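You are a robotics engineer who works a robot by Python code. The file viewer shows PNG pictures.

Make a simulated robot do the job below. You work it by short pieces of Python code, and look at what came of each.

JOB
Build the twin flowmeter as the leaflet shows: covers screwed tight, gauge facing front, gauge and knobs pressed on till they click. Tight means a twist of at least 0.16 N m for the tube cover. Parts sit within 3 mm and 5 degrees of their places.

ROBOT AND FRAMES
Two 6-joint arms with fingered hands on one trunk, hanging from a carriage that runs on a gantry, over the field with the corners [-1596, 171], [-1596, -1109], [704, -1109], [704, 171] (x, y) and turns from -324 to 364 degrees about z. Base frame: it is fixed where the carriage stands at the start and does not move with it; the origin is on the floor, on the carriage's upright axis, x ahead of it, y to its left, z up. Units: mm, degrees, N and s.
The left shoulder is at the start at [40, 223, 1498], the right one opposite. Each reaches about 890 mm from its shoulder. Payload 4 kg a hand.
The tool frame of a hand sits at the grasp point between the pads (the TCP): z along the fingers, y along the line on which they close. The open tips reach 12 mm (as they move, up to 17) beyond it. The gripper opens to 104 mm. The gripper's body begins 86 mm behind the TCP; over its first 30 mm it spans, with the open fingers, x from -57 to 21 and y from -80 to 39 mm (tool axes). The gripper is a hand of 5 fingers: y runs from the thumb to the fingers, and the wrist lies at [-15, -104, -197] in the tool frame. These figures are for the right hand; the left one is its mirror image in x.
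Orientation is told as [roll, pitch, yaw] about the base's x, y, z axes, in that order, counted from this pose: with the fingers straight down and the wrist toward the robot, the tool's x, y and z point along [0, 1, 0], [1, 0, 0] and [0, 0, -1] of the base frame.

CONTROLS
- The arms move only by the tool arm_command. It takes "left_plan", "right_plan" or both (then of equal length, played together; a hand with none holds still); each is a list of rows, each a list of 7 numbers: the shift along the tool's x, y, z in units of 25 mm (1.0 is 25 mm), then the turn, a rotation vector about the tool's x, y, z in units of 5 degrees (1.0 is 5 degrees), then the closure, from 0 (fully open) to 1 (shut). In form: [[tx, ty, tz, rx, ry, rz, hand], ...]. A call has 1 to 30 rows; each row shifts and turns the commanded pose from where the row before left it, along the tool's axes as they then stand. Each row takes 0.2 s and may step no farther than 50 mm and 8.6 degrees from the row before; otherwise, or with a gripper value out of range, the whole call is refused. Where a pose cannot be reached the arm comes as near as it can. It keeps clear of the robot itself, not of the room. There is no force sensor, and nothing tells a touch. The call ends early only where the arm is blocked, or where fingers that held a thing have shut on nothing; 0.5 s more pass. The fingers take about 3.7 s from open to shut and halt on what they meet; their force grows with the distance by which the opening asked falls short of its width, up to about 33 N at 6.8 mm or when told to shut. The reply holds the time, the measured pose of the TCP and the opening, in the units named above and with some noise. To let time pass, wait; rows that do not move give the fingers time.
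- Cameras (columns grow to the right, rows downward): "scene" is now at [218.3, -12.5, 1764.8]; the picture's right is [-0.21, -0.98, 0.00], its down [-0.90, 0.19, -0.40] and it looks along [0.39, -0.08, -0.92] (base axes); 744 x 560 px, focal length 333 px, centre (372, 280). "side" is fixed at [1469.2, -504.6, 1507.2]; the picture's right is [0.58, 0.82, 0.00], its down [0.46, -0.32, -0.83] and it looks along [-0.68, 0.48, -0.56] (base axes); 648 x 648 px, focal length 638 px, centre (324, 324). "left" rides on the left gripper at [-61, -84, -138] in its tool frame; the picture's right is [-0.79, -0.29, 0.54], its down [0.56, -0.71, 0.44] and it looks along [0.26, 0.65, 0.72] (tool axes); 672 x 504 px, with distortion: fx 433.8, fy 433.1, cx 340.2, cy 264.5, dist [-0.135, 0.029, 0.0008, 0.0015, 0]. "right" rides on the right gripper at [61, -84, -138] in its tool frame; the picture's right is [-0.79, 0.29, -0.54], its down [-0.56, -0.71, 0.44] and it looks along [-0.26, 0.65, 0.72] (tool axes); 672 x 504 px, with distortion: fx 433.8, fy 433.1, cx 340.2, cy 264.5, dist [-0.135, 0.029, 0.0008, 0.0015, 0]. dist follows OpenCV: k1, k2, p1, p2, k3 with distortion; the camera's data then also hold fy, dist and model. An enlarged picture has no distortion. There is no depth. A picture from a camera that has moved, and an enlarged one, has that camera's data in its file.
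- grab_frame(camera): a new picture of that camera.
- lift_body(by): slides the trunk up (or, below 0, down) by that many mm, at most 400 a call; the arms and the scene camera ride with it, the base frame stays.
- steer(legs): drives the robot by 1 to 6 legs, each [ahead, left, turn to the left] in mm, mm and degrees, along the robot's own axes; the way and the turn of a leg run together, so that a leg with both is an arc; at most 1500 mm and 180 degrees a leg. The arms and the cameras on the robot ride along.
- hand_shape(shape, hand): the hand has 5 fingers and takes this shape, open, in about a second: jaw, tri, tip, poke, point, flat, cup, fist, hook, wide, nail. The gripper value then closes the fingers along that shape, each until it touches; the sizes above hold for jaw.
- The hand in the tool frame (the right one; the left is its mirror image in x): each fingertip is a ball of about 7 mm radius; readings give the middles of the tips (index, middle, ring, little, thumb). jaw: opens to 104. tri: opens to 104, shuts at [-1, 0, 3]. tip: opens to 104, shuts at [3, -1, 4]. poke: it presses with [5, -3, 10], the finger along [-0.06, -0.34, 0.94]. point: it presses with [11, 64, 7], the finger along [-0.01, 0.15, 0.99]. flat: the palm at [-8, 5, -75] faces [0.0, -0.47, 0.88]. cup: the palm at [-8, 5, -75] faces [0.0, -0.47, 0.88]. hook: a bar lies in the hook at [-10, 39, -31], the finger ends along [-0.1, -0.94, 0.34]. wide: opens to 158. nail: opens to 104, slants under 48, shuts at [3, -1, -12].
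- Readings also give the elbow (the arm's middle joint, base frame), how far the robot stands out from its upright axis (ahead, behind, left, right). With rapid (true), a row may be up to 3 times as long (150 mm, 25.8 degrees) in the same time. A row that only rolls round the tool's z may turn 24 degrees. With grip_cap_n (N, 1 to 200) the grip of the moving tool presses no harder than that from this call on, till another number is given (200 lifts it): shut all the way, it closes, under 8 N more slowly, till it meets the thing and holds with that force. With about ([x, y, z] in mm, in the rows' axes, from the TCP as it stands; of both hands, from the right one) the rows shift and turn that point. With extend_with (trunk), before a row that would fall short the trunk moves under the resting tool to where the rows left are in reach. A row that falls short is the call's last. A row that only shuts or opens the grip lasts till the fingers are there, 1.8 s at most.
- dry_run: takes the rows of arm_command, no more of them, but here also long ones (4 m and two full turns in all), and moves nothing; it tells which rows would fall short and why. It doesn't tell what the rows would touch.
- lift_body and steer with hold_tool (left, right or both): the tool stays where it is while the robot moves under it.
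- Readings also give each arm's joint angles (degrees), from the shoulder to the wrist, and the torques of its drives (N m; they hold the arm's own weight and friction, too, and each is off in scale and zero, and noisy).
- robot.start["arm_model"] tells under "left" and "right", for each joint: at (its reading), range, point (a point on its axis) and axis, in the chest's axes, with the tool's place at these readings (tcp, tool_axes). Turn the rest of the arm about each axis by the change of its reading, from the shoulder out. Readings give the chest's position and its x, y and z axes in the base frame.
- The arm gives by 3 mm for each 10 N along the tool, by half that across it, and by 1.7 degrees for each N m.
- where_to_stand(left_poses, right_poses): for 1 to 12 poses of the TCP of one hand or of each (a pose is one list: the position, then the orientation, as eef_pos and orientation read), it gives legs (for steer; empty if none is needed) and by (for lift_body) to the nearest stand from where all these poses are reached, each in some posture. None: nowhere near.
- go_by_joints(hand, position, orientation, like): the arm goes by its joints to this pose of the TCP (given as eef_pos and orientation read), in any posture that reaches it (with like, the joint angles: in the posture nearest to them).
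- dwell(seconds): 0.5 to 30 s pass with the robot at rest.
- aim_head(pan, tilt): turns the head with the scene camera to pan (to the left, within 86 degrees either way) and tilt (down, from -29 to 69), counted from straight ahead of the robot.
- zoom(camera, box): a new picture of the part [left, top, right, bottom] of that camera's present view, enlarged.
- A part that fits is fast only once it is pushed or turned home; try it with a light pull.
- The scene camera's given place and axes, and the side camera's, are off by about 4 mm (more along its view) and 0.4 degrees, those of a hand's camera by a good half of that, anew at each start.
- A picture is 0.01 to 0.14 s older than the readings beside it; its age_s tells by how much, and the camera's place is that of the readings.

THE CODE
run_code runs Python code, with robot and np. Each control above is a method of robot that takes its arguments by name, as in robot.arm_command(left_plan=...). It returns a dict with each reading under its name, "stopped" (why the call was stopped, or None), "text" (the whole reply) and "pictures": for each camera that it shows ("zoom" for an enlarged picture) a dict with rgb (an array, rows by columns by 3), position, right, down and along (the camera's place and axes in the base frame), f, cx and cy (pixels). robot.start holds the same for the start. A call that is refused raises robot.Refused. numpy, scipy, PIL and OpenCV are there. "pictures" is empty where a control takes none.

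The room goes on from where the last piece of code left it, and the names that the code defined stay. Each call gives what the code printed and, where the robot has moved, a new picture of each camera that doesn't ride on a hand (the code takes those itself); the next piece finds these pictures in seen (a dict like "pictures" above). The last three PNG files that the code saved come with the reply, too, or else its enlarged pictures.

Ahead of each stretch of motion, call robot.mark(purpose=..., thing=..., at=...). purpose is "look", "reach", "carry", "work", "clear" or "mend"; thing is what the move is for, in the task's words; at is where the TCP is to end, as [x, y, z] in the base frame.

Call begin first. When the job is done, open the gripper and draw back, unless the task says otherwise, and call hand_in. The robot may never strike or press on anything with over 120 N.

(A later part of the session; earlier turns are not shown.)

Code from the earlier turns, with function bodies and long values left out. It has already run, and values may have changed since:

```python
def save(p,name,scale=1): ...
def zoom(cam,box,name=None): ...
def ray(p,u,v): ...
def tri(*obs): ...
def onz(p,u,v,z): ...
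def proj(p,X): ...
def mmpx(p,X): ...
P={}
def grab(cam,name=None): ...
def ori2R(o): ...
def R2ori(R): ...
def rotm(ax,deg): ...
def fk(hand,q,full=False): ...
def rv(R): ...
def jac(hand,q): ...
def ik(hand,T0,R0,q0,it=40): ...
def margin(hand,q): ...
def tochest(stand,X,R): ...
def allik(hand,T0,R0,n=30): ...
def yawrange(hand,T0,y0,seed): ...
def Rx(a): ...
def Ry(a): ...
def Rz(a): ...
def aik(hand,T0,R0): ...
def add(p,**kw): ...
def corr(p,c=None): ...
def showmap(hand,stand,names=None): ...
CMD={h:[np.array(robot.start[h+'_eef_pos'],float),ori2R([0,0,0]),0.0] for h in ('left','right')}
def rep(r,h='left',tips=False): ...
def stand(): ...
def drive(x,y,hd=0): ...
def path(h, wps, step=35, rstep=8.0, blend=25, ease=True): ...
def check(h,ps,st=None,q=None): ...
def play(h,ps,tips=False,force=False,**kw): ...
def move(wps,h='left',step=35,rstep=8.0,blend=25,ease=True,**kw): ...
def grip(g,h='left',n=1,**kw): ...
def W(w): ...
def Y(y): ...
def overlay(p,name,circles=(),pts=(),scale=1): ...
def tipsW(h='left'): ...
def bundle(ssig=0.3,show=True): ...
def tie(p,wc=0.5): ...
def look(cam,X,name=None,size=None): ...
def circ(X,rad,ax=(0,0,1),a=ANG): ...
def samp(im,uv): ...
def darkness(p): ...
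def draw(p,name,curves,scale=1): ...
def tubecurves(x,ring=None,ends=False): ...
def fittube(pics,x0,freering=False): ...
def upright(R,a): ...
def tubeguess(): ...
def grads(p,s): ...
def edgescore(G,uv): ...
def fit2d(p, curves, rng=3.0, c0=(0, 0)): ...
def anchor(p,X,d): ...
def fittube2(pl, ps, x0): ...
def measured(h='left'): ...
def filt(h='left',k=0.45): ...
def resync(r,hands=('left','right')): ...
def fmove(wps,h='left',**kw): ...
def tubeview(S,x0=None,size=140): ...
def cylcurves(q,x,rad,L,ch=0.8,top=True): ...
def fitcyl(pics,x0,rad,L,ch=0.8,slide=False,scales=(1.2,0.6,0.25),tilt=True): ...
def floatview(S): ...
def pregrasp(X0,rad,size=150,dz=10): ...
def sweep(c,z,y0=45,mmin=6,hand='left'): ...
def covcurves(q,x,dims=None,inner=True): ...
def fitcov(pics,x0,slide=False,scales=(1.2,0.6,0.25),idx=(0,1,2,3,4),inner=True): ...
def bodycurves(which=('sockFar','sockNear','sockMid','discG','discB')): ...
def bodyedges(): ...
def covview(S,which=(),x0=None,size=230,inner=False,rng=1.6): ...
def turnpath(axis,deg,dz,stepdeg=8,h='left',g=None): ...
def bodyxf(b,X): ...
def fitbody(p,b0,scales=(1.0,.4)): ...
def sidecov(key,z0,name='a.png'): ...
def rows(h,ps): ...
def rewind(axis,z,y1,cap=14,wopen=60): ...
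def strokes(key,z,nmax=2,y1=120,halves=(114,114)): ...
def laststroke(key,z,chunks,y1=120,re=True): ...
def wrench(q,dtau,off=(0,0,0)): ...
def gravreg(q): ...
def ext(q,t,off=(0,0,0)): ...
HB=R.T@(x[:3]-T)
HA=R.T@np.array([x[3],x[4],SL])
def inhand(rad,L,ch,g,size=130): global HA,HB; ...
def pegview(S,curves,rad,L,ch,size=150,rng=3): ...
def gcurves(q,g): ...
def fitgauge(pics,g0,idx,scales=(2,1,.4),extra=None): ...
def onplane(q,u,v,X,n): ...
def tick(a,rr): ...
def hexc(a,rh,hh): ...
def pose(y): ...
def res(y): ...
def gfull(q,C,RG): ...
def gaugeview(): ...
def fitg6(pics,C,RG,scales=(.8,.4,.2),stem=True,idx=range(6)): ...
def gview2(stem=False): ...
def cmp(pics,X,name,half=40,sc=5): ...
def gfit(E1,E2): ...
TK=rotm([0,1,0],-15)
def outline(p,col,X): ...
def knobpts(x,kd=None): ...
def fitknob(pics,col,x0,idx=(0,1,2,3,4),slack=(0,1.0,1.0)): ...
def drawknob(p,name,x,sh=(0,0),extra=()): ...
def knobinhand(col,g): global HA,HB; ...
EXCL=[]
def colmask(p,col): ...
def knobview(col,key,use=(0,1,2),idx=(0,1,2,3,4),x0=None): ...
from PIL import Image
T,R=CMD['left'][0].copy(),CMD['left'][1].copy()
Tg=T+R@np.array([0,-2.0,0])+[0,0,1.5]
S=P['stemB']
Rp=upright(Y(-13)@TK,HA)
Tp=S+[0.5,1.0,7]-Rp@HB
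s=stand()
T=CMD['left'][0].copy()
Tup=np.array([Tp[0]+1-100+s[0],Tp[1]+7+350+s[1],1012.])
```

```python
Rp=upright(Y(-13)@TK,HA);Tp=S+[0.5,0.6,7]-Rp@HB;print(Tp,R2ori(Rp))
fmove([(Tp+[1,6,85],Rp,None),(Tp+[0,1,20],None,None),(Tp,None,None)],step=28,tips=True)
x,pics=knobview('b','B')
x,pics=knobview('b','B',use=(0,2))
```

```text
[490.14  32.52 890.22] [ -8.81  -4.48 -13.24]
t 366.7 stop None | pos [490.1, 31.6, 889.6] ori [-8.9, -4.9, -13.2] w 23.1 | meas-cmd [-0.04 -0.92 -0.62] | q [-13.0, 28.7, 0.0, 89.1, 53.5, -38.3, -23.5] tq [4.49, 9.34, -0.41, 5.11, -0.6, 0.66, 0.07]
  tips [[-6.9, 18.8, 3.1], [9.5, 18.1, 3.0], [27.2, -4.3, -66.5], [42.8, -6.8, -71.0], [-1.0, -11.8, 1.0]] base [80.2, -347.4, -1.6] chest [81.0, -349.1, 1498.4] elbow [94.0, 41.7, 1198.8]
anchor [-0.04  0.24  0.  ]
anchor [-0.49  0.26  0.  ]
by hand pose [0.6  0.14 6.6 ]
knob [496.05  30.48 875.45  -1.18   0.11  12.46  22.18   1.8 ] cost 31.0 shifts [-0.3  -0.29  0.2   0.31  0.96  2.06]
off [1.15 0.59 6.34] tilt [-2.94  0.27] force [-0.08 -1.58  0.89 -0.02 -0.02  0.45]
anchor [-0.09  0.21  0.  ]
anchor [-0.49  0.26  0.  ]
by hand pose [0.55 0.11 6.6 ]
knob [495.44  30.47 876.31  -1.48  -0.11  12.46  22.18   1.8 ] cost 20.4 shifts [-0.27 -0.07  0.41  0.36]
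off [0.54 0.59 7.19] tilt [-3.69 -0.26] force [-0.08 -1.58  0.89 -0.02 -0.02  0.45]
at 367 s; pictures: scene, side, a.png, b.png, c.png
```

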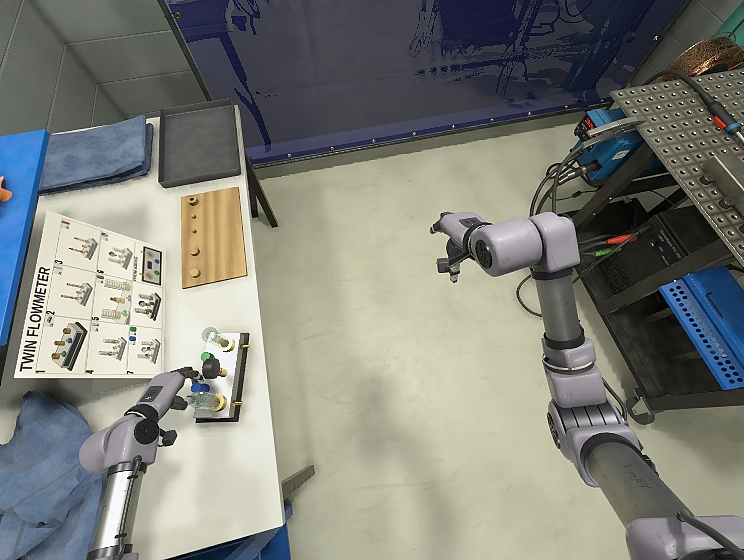

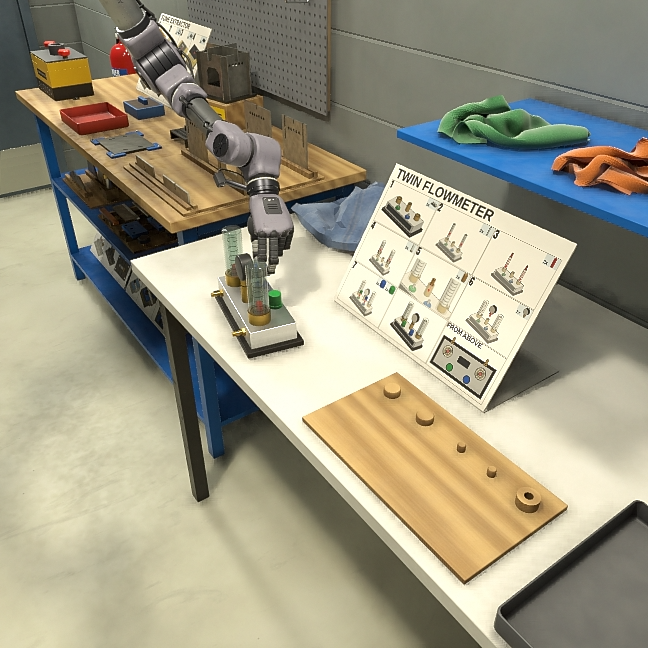

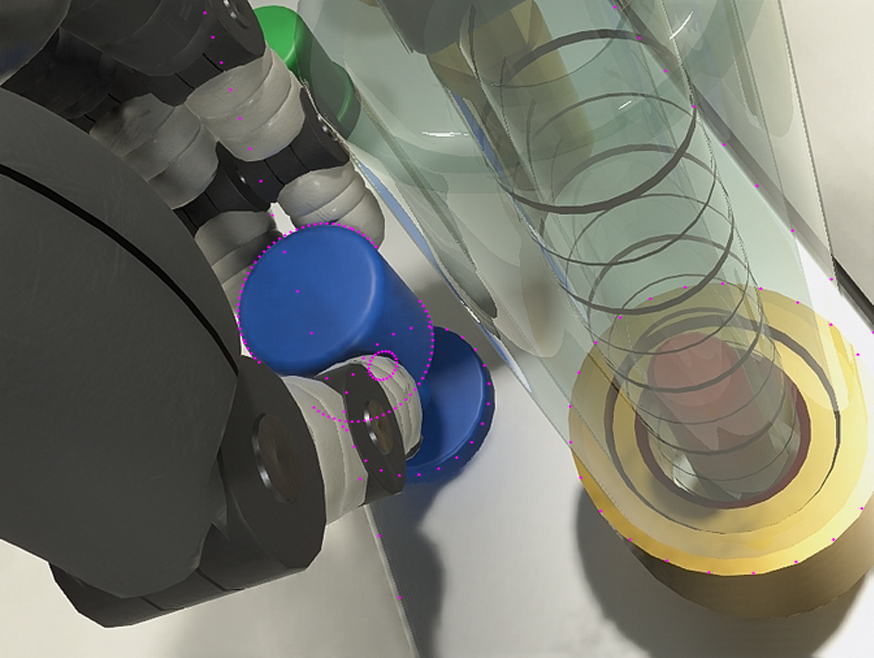

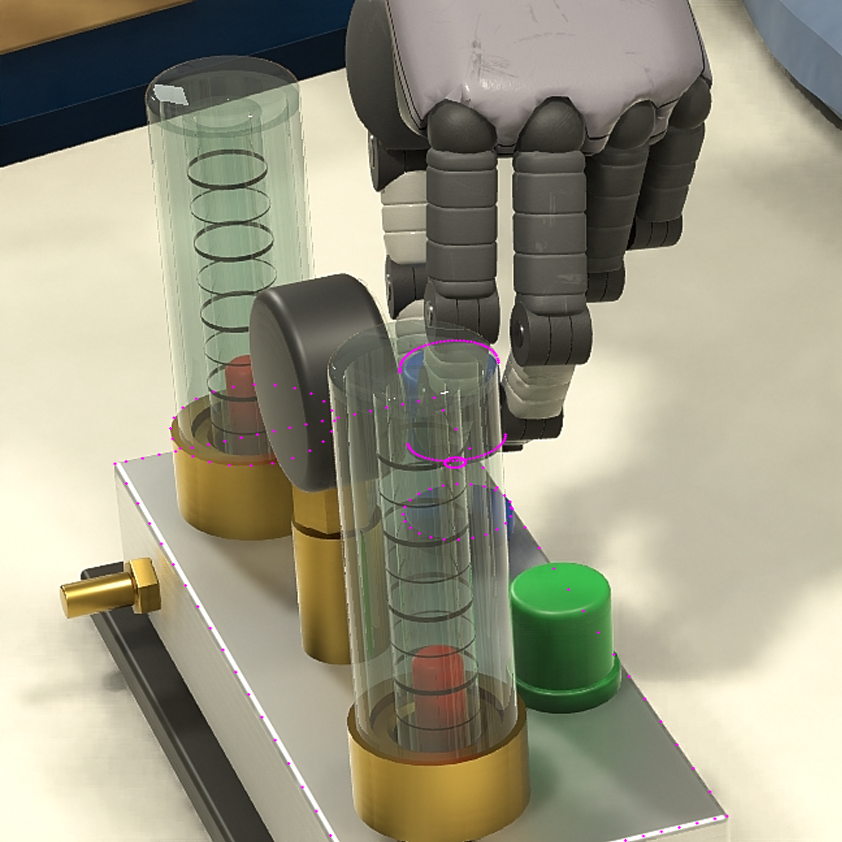

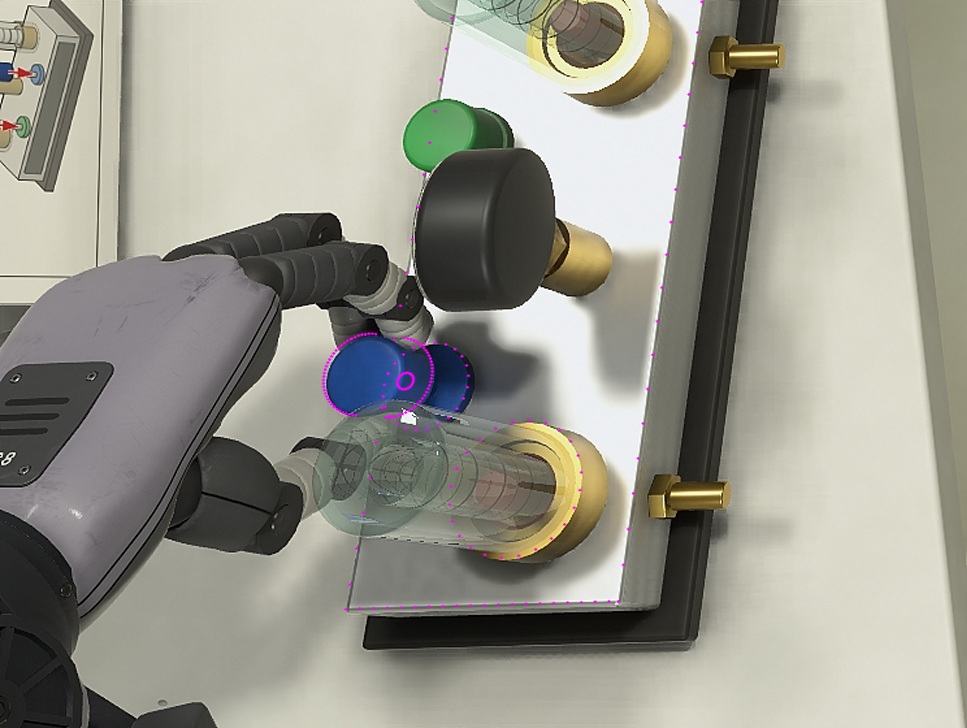

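```python
T0,R0=CMD['left'][0].copy(),CMD['left'][1].copy()
B=T0+R0@HB+[-0.6,-0.4,0]
R1=rotm([0,1,0],2.3)@R0;T1=B-R1@HB;print(T1-T0,R2ori(R1),'camera',T1+R1@np.array([-61,-84,-138]))
r=play('left',[(T1+[0,0,-d],R1,1.0) for d in (2,4.5,7,9.5,12,15)],tips=True)
x,pics=knobview('b','B',use=(0,2))
```

```text
[-0.03 -0.4   0.2 ] [ -9.35  -2.35 -13.17] camera [ 394.16   15.41 1032.71]
t 368.2 stop None | pos [492.8, 31.7, 874.7] ori [-9.4, -2.5, -13.0] w 22.6 | meas-cmd [ 2.49  0.01 -0.49] | q [-10.4, 27.2, 0.0, 85.2, 53.0, -40.5, -24.9] tq [6.13, 9.13, -0.57, 4.75, -0.79, 0.8, -0.03]
  tips [[-6.9, 19.6, 3.7], [9.5, 18.1, 3.0], [27.2, -4.3, -66.5], [42.8, -6.8, -71.0], [-1.0, -11.8, 1.0]] base [80.2, -347.4, -1.6] chest [80.9, -349.2, 1498.4] elbow [108.0, 28.7, 1190.5]
anchor [ 0.48 -0.29  0.  ]
anchor [-0.44  0.29  0.  ]
by hand pose [ 3.13 -0.52 -8.7 ]
knob [497.51  28.88 863.34  -3.     0.36  12.46  22.18   1.8 ] cost 20.3 shifts [-0.3  -0.05  0.49  0.36]
off [ 2.6  -1.01 -5.78] tilt [-7.47  0.89] force [ 0.91 -0.79 -0.81 -0.02  0.    0.39]
at 368 s; pictures: scene, side, a.png, b.png, c.png
```

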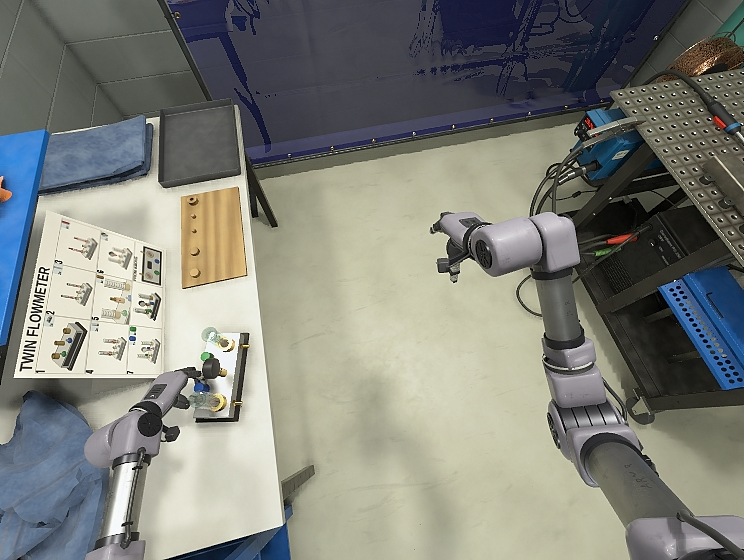

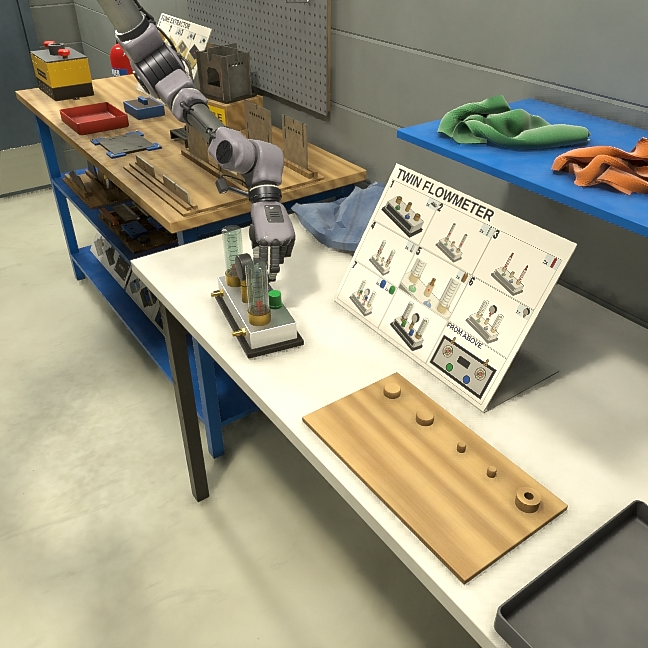

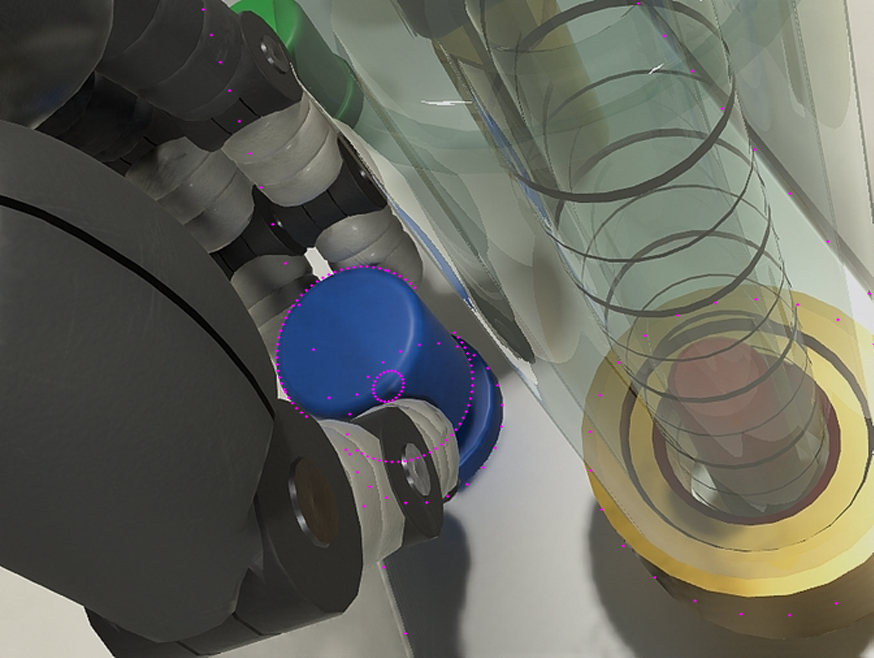

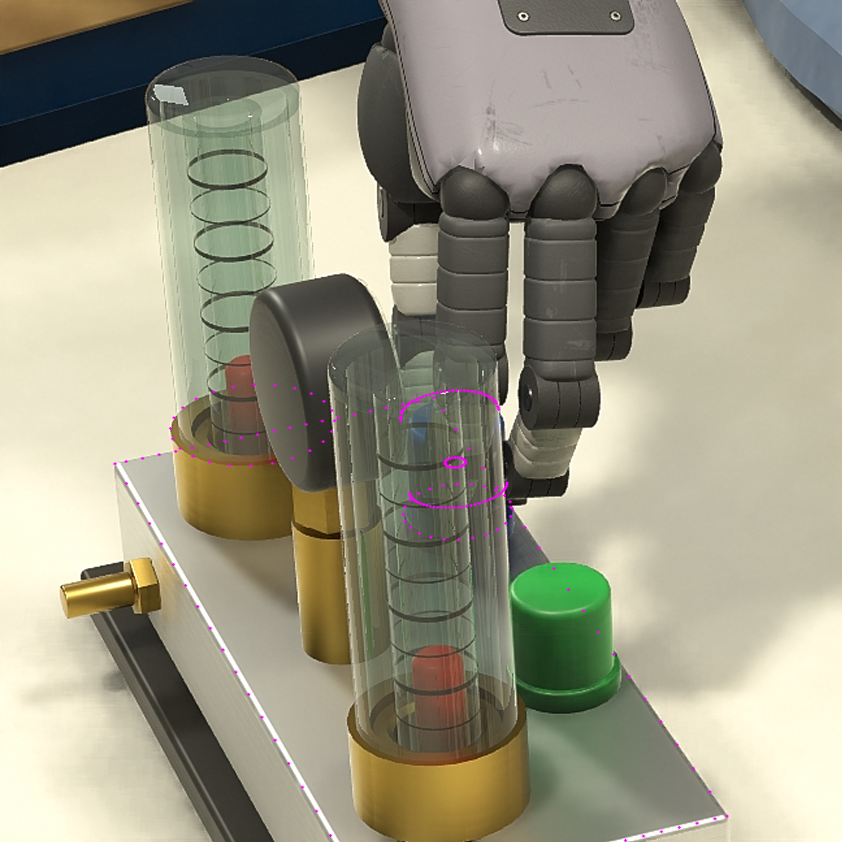

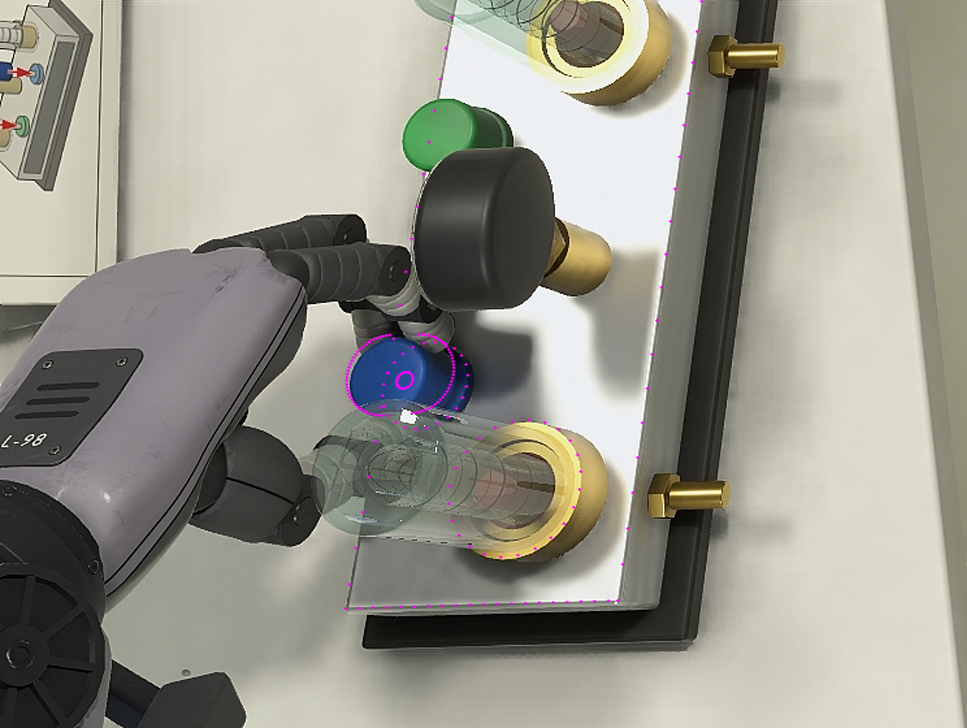

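```python
pa=look('scene',S+[0,0,0],size=90);pb=look('left',S,size=90)
print(pa['rgb'].shape,pb['rgb'].shape)
xx=np.r_[S+[0,0,-8.3],0,0,12.46,22.18,1.8]
pa['position']=pa['position']+[-0.45,0.28,0]
drawknob(pa,'c.png',xx,extra=[circ(P['discB'],14)])
p0=pb['position'].copy();anchor(pb,P['discB'],fit2d(pb,[circ(P['discB'],14)],3));print(pb['position']-p0)
drawknob(pb,'a.png',xx,extra=[circ(P['discB'],14)])
```

```text
(560, 744, 3) (506, 672, 3)
[ 0.49 -0.02  0.  ]
at 368 s; pictures: c.png, a.png
```

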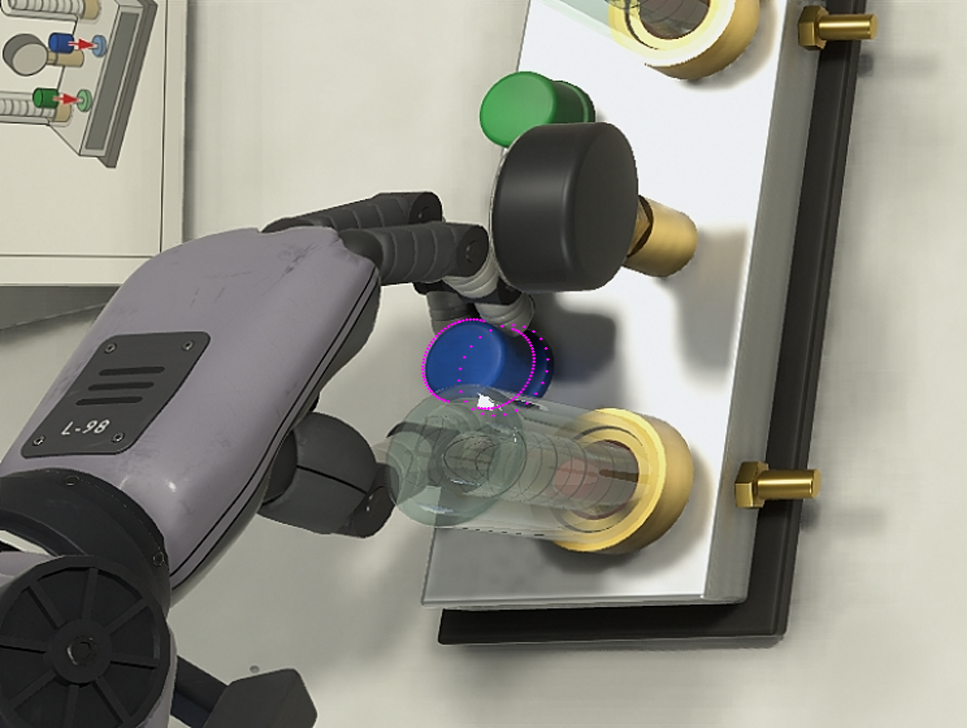

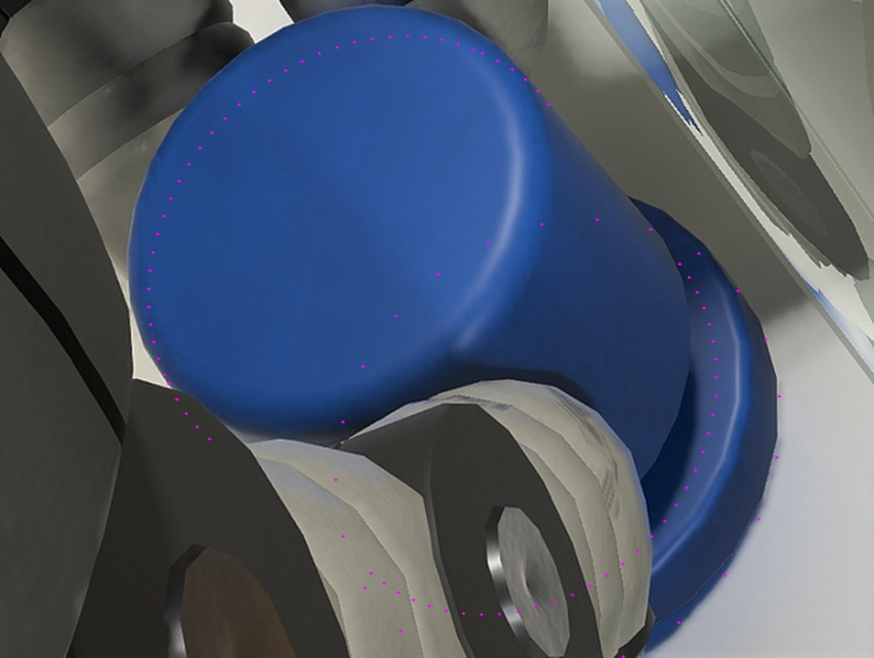

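```python
T1,R0=CMD['left'][0].copy(),CMD['left'][1].copy()
robot.mark(purpose='work',thing='blue knob',at=[float(v) for v in T1+[0,0,-6]])
r=play('left',[(T1+[-0.06*max(d-5,0),0.08*max(d-5,0),-d],R0,1.0) for d in (2.5,5,7.5,10,12,13.7,15.2)],tips=True,grip_cap_n=33)
x,pics=knobview('b','B',use=(0,2),x0=np.r_[S+[0,0,-13.5],0,0]);pB1=pics
pa=look('scene',S,size=90);pb=look('left',S,size=110)
xx=np.r_[S+[0,0,-13.55],0,0,12.46,22.18,1.8]
pa['position']=pa['position']+[-0.45,0.28,0];drawknob(pa,'c.png',xx,extra=[circ(P['discB'],14)])
drawknob(pb,'b.png',xx,extra=[circ(P['discB'],14)])
```

```text
t 369.9 stop None | pos [492.4, 32.4, 869.5] ori [-9.2, -3.1, -13.3] w 20.5 | meas-cmd [ 2.7  -0.11  9.51] | q [-9.7, 26.7, 0.0, 83.5, 54.2, -39.7, -27.2] tq [1.35, 7.35, -0.63, -1.77, -1.61, 0.43, -0.37]
  tips [[-6.8, 17.7, 2.8], [10.1, 15.7, 2.0], [27.2, -4.3, -66.5], [42.8, -6.8, -71.0], [-0.5, -12.4, 1.1]] base [80.1, -347.5, -1.6] chest [80.8, -348.7, 1498.6] elbow [112.2, 26.1, 1187.4]
anchor [-1.6 -0.5  0. ]
anchor [-0.48  0.15  0.  ]
by hand pose [  0.81  -0.04 -13.84]
knob [495.76  30.08 856.06  -0.33   0.04  12.46  22.18   1.8 ] cost 17.8 shifts [-0.46  0.06  0.86  0.24]
off [  0.86   0.19 -13.06] tilt [-0.82  0.09] force [  5.97   2.35 -22.45  -0.02  -0.01   0.55]
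at 370 s; pictures: scene, side, a.png, c.png, b.png
```

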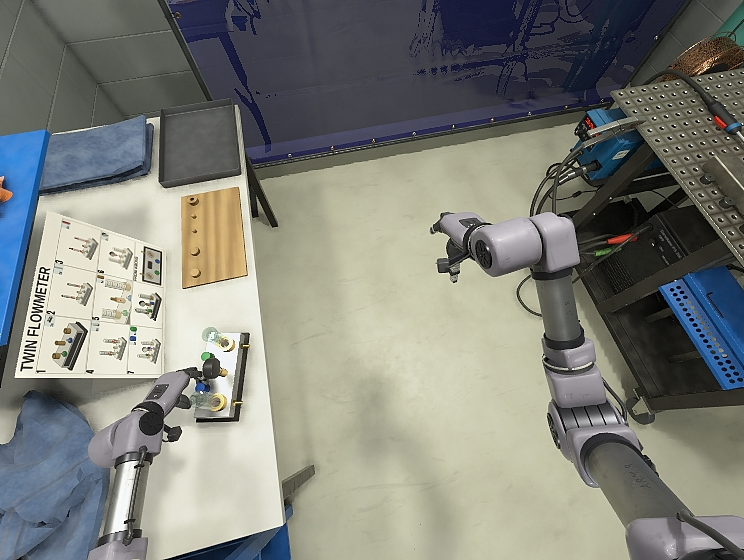

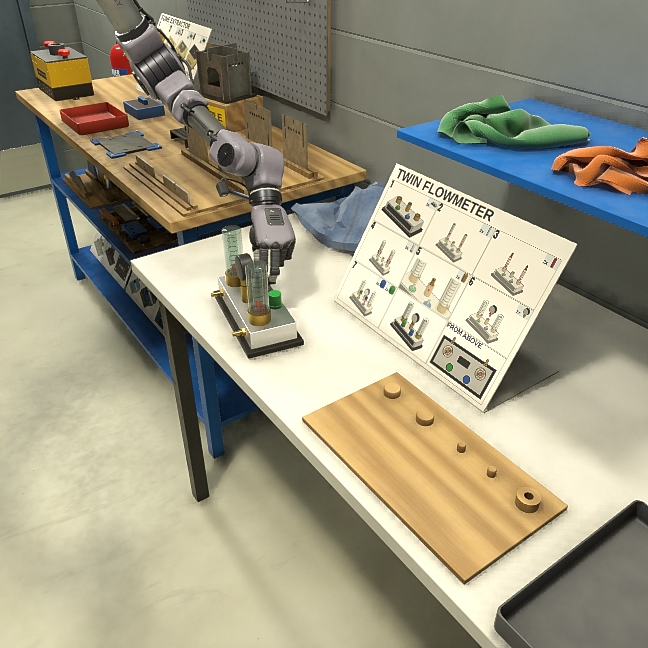

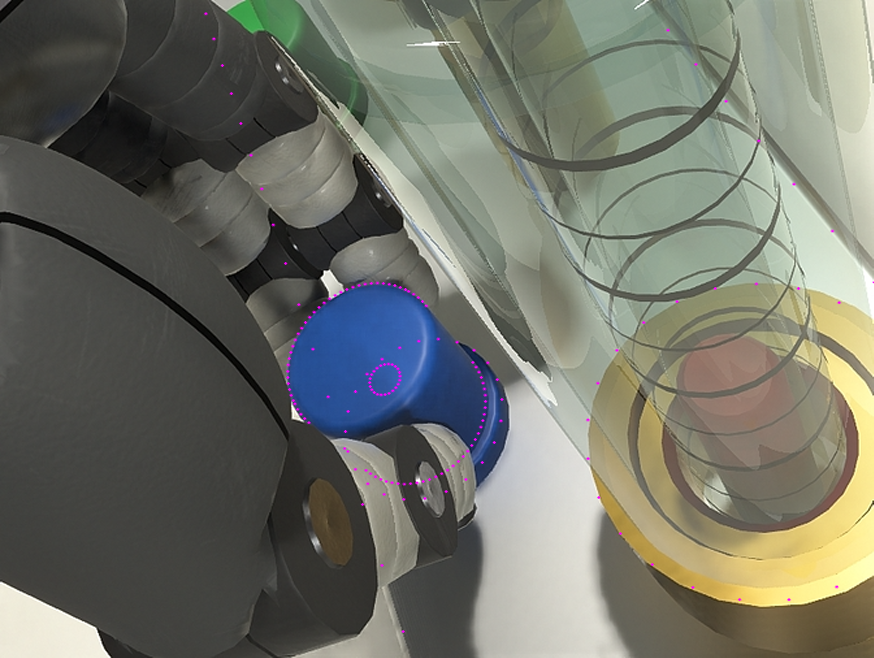

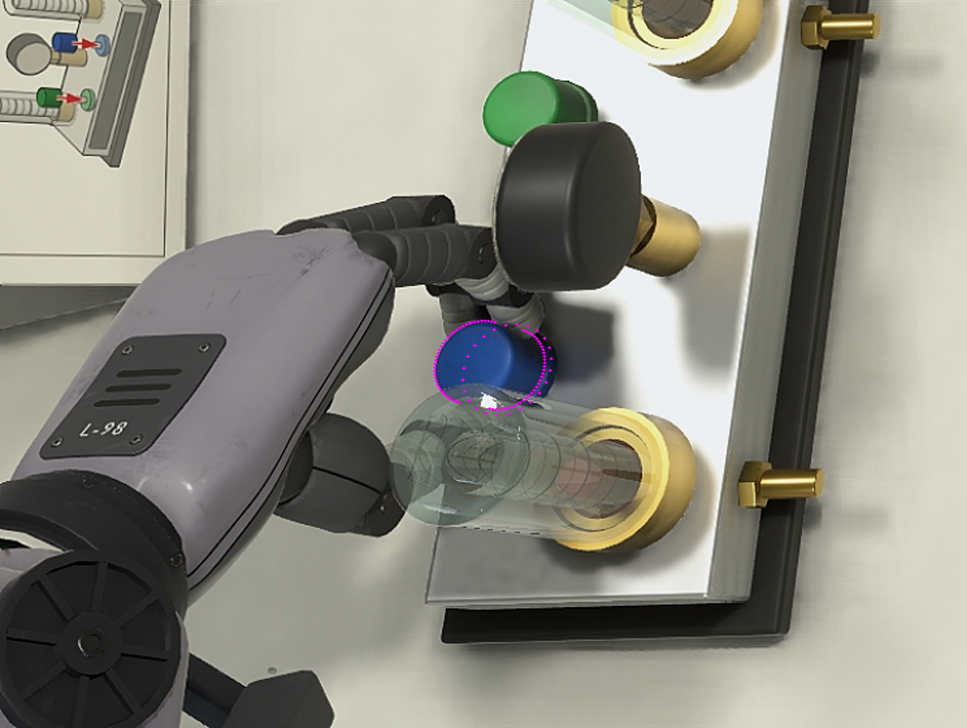

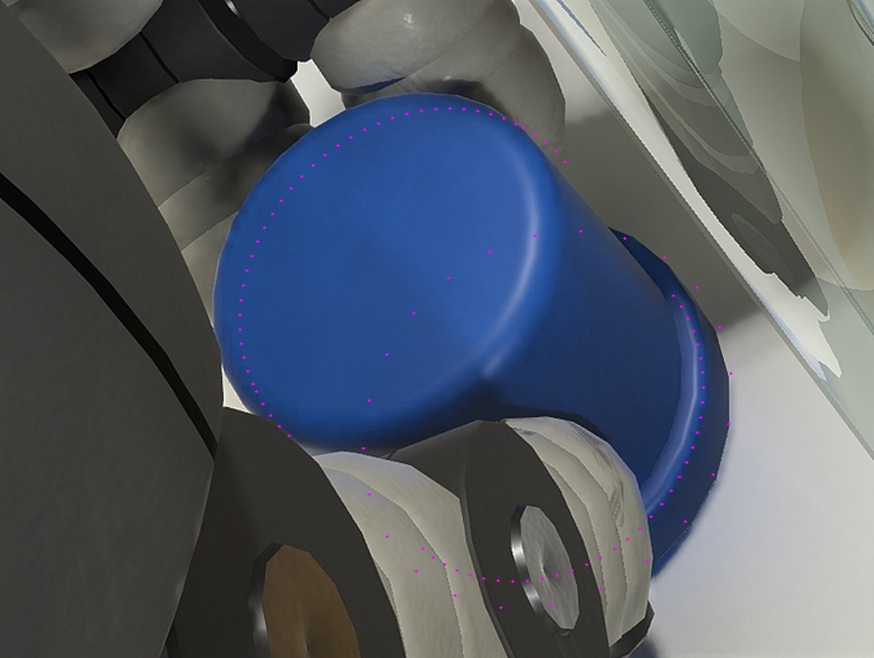

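```python
T3=CMD['left'][0].copy()
robot.mark(purpose='work',thing='blue knob',at=[float(v) for v in T3+[0,0,14.5]])
r=play('left',[(T3+[0,0,d],R0,1.0) for d in (3,6,8.5)],tips=True)
print(ext(r['left_joint angles'],r['left_joint torques'],(0,0,-10)))
pa=look('left',S,size=120);sa=look('scene',S,size=90)
r=play('left',[(T3+[0,0,8.5],R0,1.0)]*2+[(T3+[0,0,d],R0,1.0) for d in (10,11.5,13,14.5)],tips=True,grip_cap_n=2.2)
x,pics=knobview('b','B',use=(0,2),x0=np.r_[S+[0,0,-13.5],0,0])
pb=look('left',S,size=120);sb=look('scene',S,size=90)
Image.fromarray(np.hstack([pa['rgb'],pb['rgb']])).save('b.png')
cmp([sa,sb],S,'c.png')
```

```text
t 370.7 stop None | pos [491.9, 31.8, 870.0] ori [-9.3, -2.7, -13.1] w 19.5 | meas-cmd [ 2.2  -0.71  1.51] | q [-10.1, 26.9, 0.0, 84.2, 53.5, -40.0, -26.1] tq [4.92, 10.35, -0.49, 4.41, -0.87, 0.41, 0.02]
  tips [[-6.8, 17.7, 2.8], [10.1, 17.2, 3.3], [27.2, -4.3, -66.5], [42.8, -6.8, -71.0], [-0.5, -12.4, 1.1]] base [80.2, -347.4, -1.6] chest [81.1, -349.3, 1498.1] elbow [110.5, 27.7, 1193.0]
[-2.79  0.21  2.47 -0.03 -0.    0.45]
t 372.4 stop None | pos [492.1, 32.4, 874.6] ori [-9.3, -2.5, -13.1] w 21.3 | meas-cmd [ 2.4  -0.11  0.11] | q [-10.2, 27.2, 0.0, 84.8, 53.0, -40.5, -25.2] tq [5.43, 10.3, -0.66, 4.93, -0.63, 0.45, 0.08]
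  tips [[-7.4, 19.8, 4.0], [9.9, 18.2, 4.2], [27.3, -6.0, -61.1], [42.6, -7.6, -67.0], [-0.7, -16.0, 2.8]] base [80.2, -347.4, -1.6] chest [81.1, -349.2, 1498.4] elbow [107.8, 30.0, 1191.8]
anchor [-1.02 -0.06  0.  ]
anchor [-0.52  0.2   0.  ]
by hand pose [ 0.94  0.43 -8.8 ]
knob [495.85  30.03 856.24  -1.28  -0.49  12.46  22.18   1.8 ] cost 18.5 shifts [-1.57 -0.04  2.7   1.35]
off [  0.94   0.14 -12.87] tilt [-3.2  -1.23] force [-2.78 -0.71  3.64 -0.04 -0.    0.45]
at 372 s; pictures: scene, side, a.png, b.png, c.png
```

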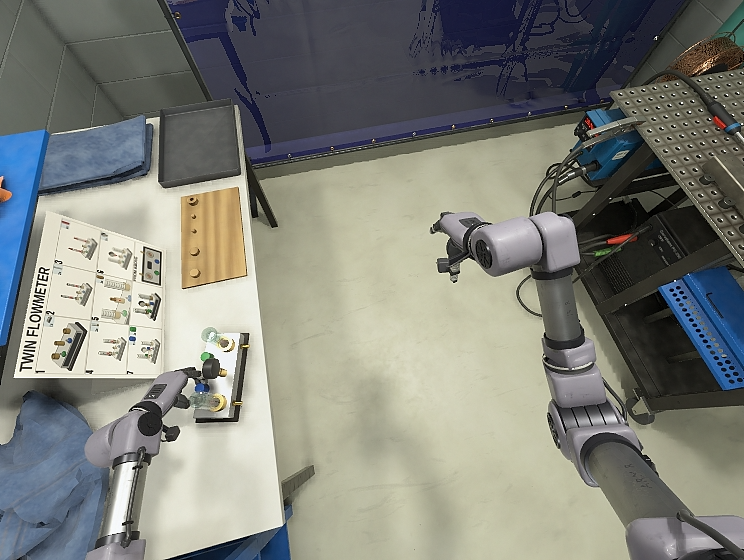

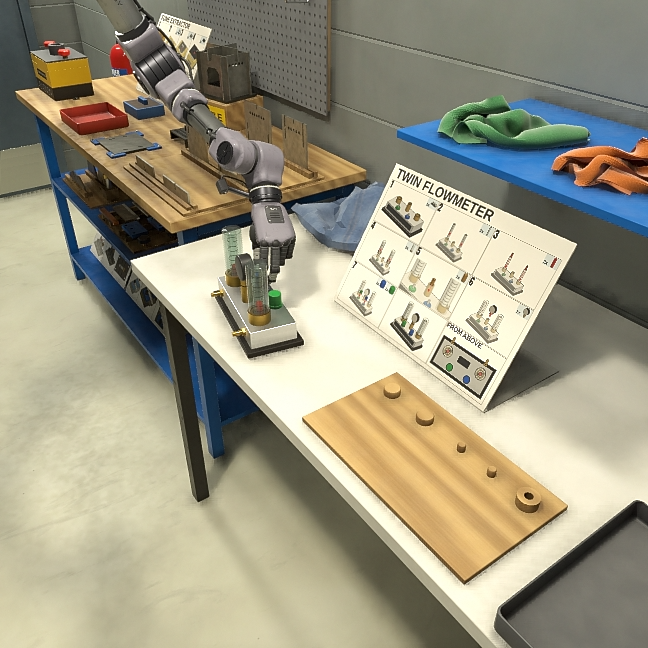

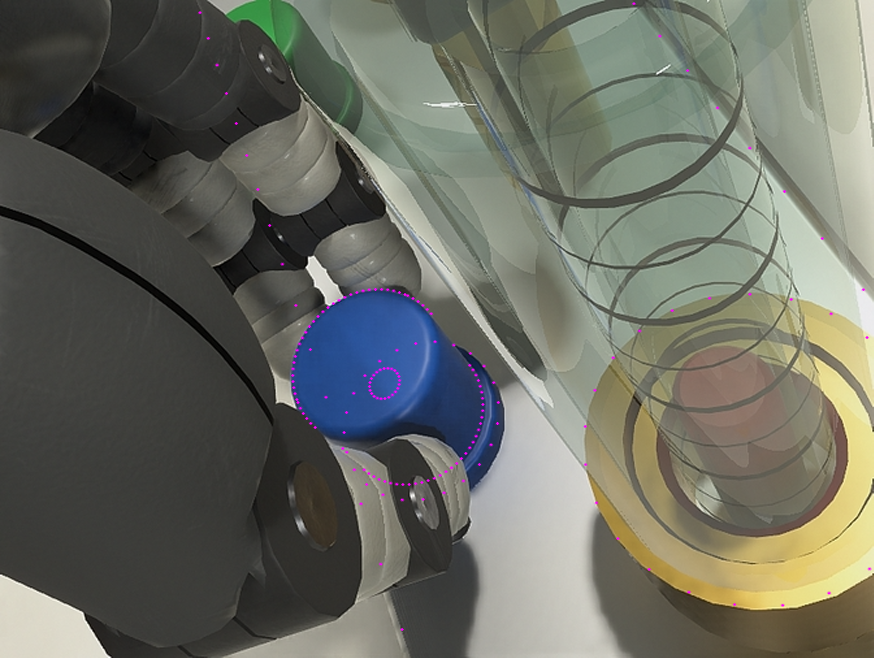

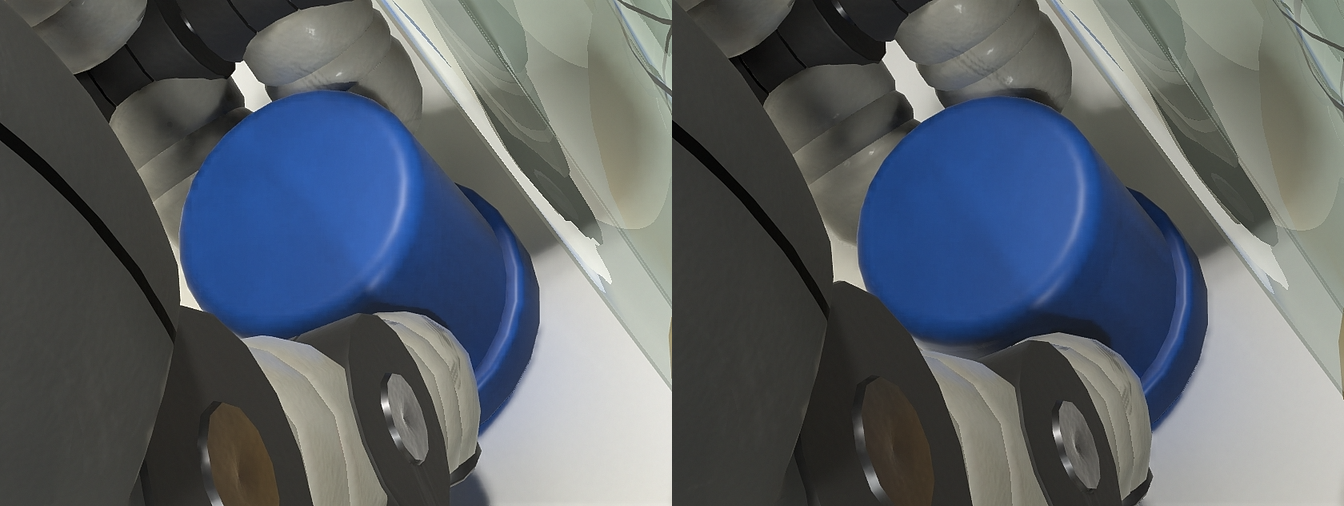

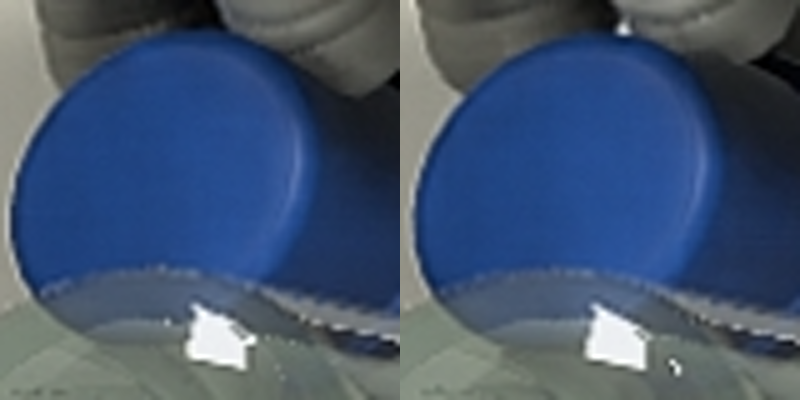

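```python
T=CMD['left'][0].copy()
Tup=np.array([T[0]+8,T[1]+10,1075.])
robot.mark(purpose='clear',thing='blue knob',at=[float(v) for v in Tup])
grip(W(42),grip_cap_n=24)
fmove([(T+[1,4,40],None,None),([T[0]+3,T[1]+8,1000],None,None),(Tup,None,0.0)],tips=True)
C=np.r_[P['sockMid'][:2],900]
look('side',C,'a.png',size=110);look('scene',C,'b.png',size=124)
p=grab('left');Image.fromarray(p['rgb']).save('c.png')
```

```text
t 373.9 stop None | pos [490.4, 33.5, 874.3] ori [-9.3, -2.5, -13.1] w 42.0 | meas-cmd [ 0.7   0.99 -0.19] | q [-10.3, 27.3, 0.0, 85.1, 53.0, -40.5, -25.0] tq [5.62, 8.47, -0.41, 5.08, -0.48, 0.52, 0.02]
  tips [[-8.3, 28.1, 3.8], [9.1, 27.6, 4.4], [25.8, -7.2, -56.3], [42.7, -9.8, -63.0], [0.4, -29.8, 2.5]] base [80.2, -347.4, -1.6] chest [81.0, -349.0, 1498.4] elbow [109.4, 29.8, 1191.0]
t 376.1 stop None | pos [498.4, 42.8, 1075.7] ori [-9.3, -2.5, -13.1] w 102.9 | meas-cmd [0.7  0.29 0.7 ] | q [-25.4, 59.9, 0.0, 118.4, 50.6, -40.3, 17.1] tq [5.45, 11.37, -0.65, 2.8, -0.83, 0.75, -0.01]
  tips [[-11.4, 56.3, 2.8], [9.7, 58.4, 4.2], [25.8, -7.2, -56.3], [42.7, -9.8, -63.0], [0.2, -58.9, 1.6]] base [80.2, -347.5, -1.6] chest [81.0, -349.1, 1498.4] elbow [90.0, 170.3, 1326.0]
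at 376 s; pictures: scene, side, a.png, b.png, c.png
```

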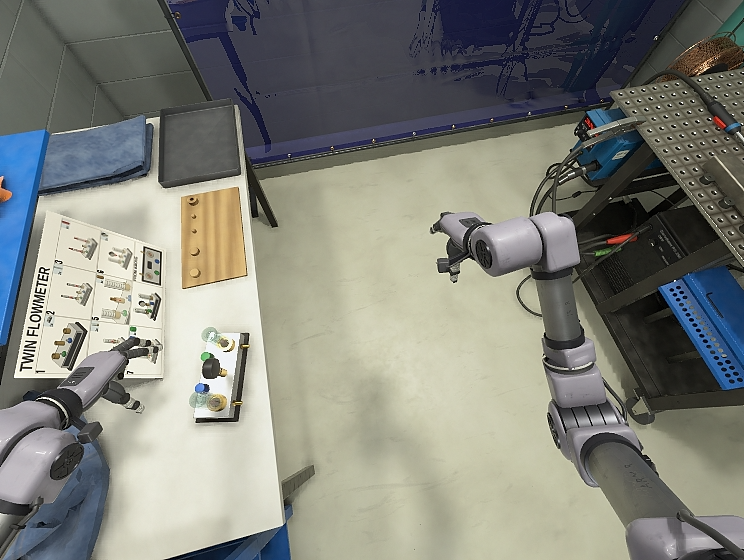

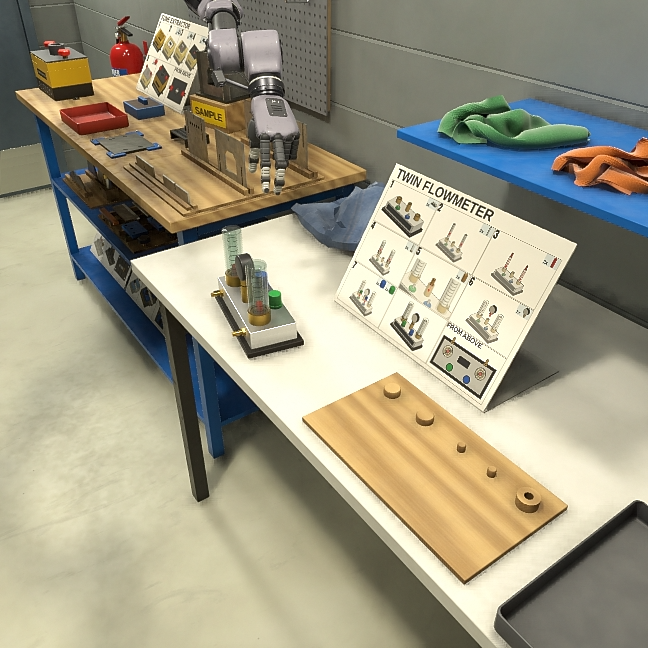

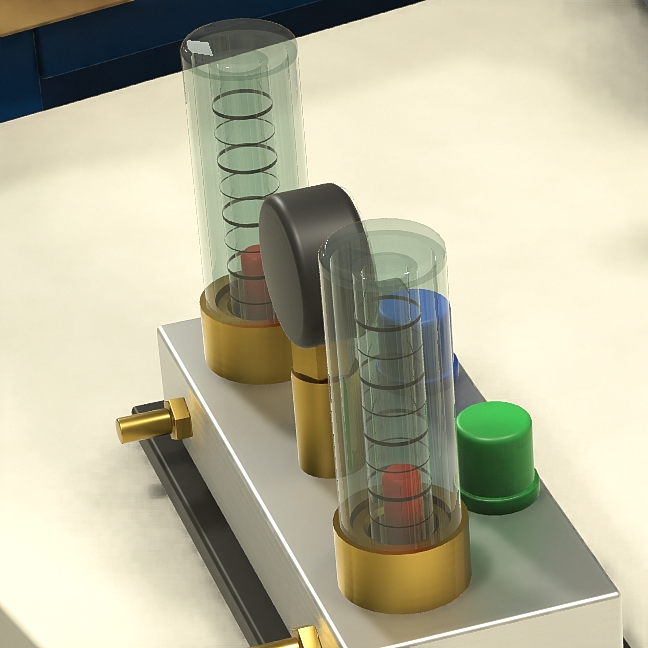

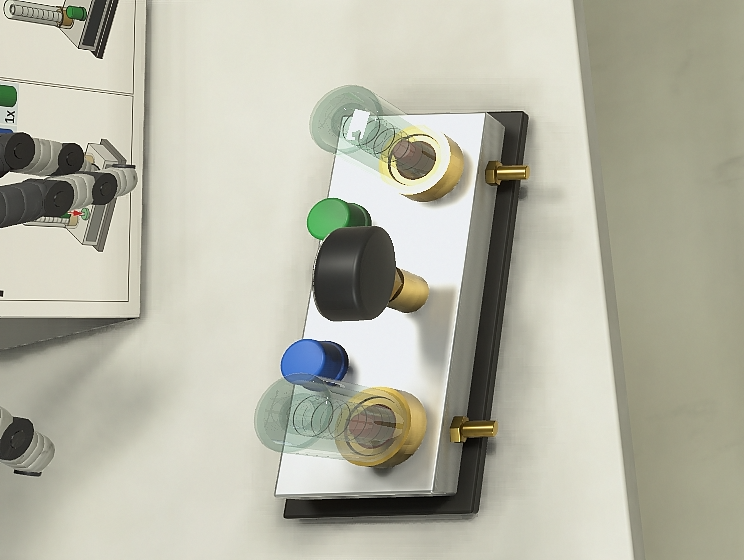

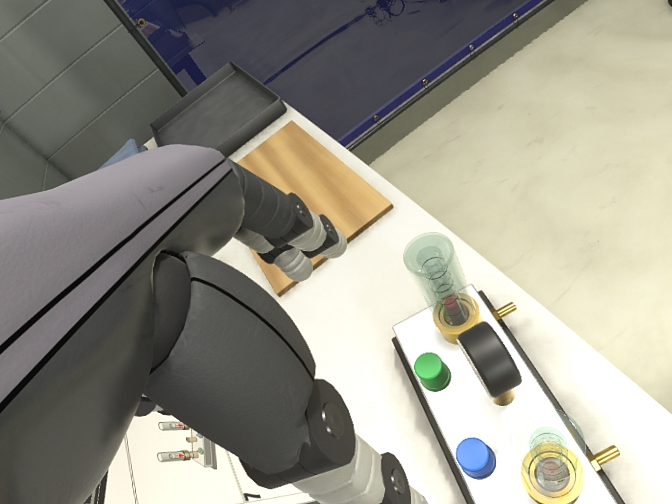

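```python
for col,key,use in (('g','G',(0,1,2)),('b','B',(0,2))):
    Sx=P['stem'+key];Dc=P['disc'+key]
    ps=[look('left',Sx,size=112),look('side',Sx),look('scene',Sx)]
    for k in (0,2): anchor(ps[k],Dc,fit2d(ps[k],[circ(Dc,14)]+bodyedges(),3))
    EXCL[:]=[np.vstack([circ(Dc+[0,0,.5],15),circ(Dc-[0,0,7],15.5)])]
    x,sh=fitknob([ps[k] for k in use],col,np.r_[Sx+[0,0,-13.5],0,0],idx=(0,1,2),slack=(.3,.2,.5));EXCL[:]=[]
    print(key,'off axis',x[:2]-Sx[:2],'above disc',x[2]-Dc[2])
look('left',np.r_[P['sockMid'][:2]+[0,15],880],'a.png',size=260)
p=robot.zoom(camera='side',box=[335,270,505,420])['pictures']['zoom'];Image.fromarray(p['rgb']).save('b.png')
look('side',np.r_[P['sockMid'][:2],895],'c.png',size=55)
```

```text
knob [574.13  12.57 856.29   0.     0.    12.46  22.18   1.8 ] cost 19.0 shifts [-2.08 -0.39 -0.92  0.34  0.47  1.72]
G off axis [ 0.95 -0.58] above disc 1.5409598742756998
knob [494.91  29.68 855.25   0.     0.    12.46  22.18   1.8 ] cost 14.4 shifts [-2.5  -2.3   0.88  2.34]
B off axis [ 0.01 -0.2 ] above disc 0.6637017440762065
at 376 s; pictures: a.png, b.png, c.png
```

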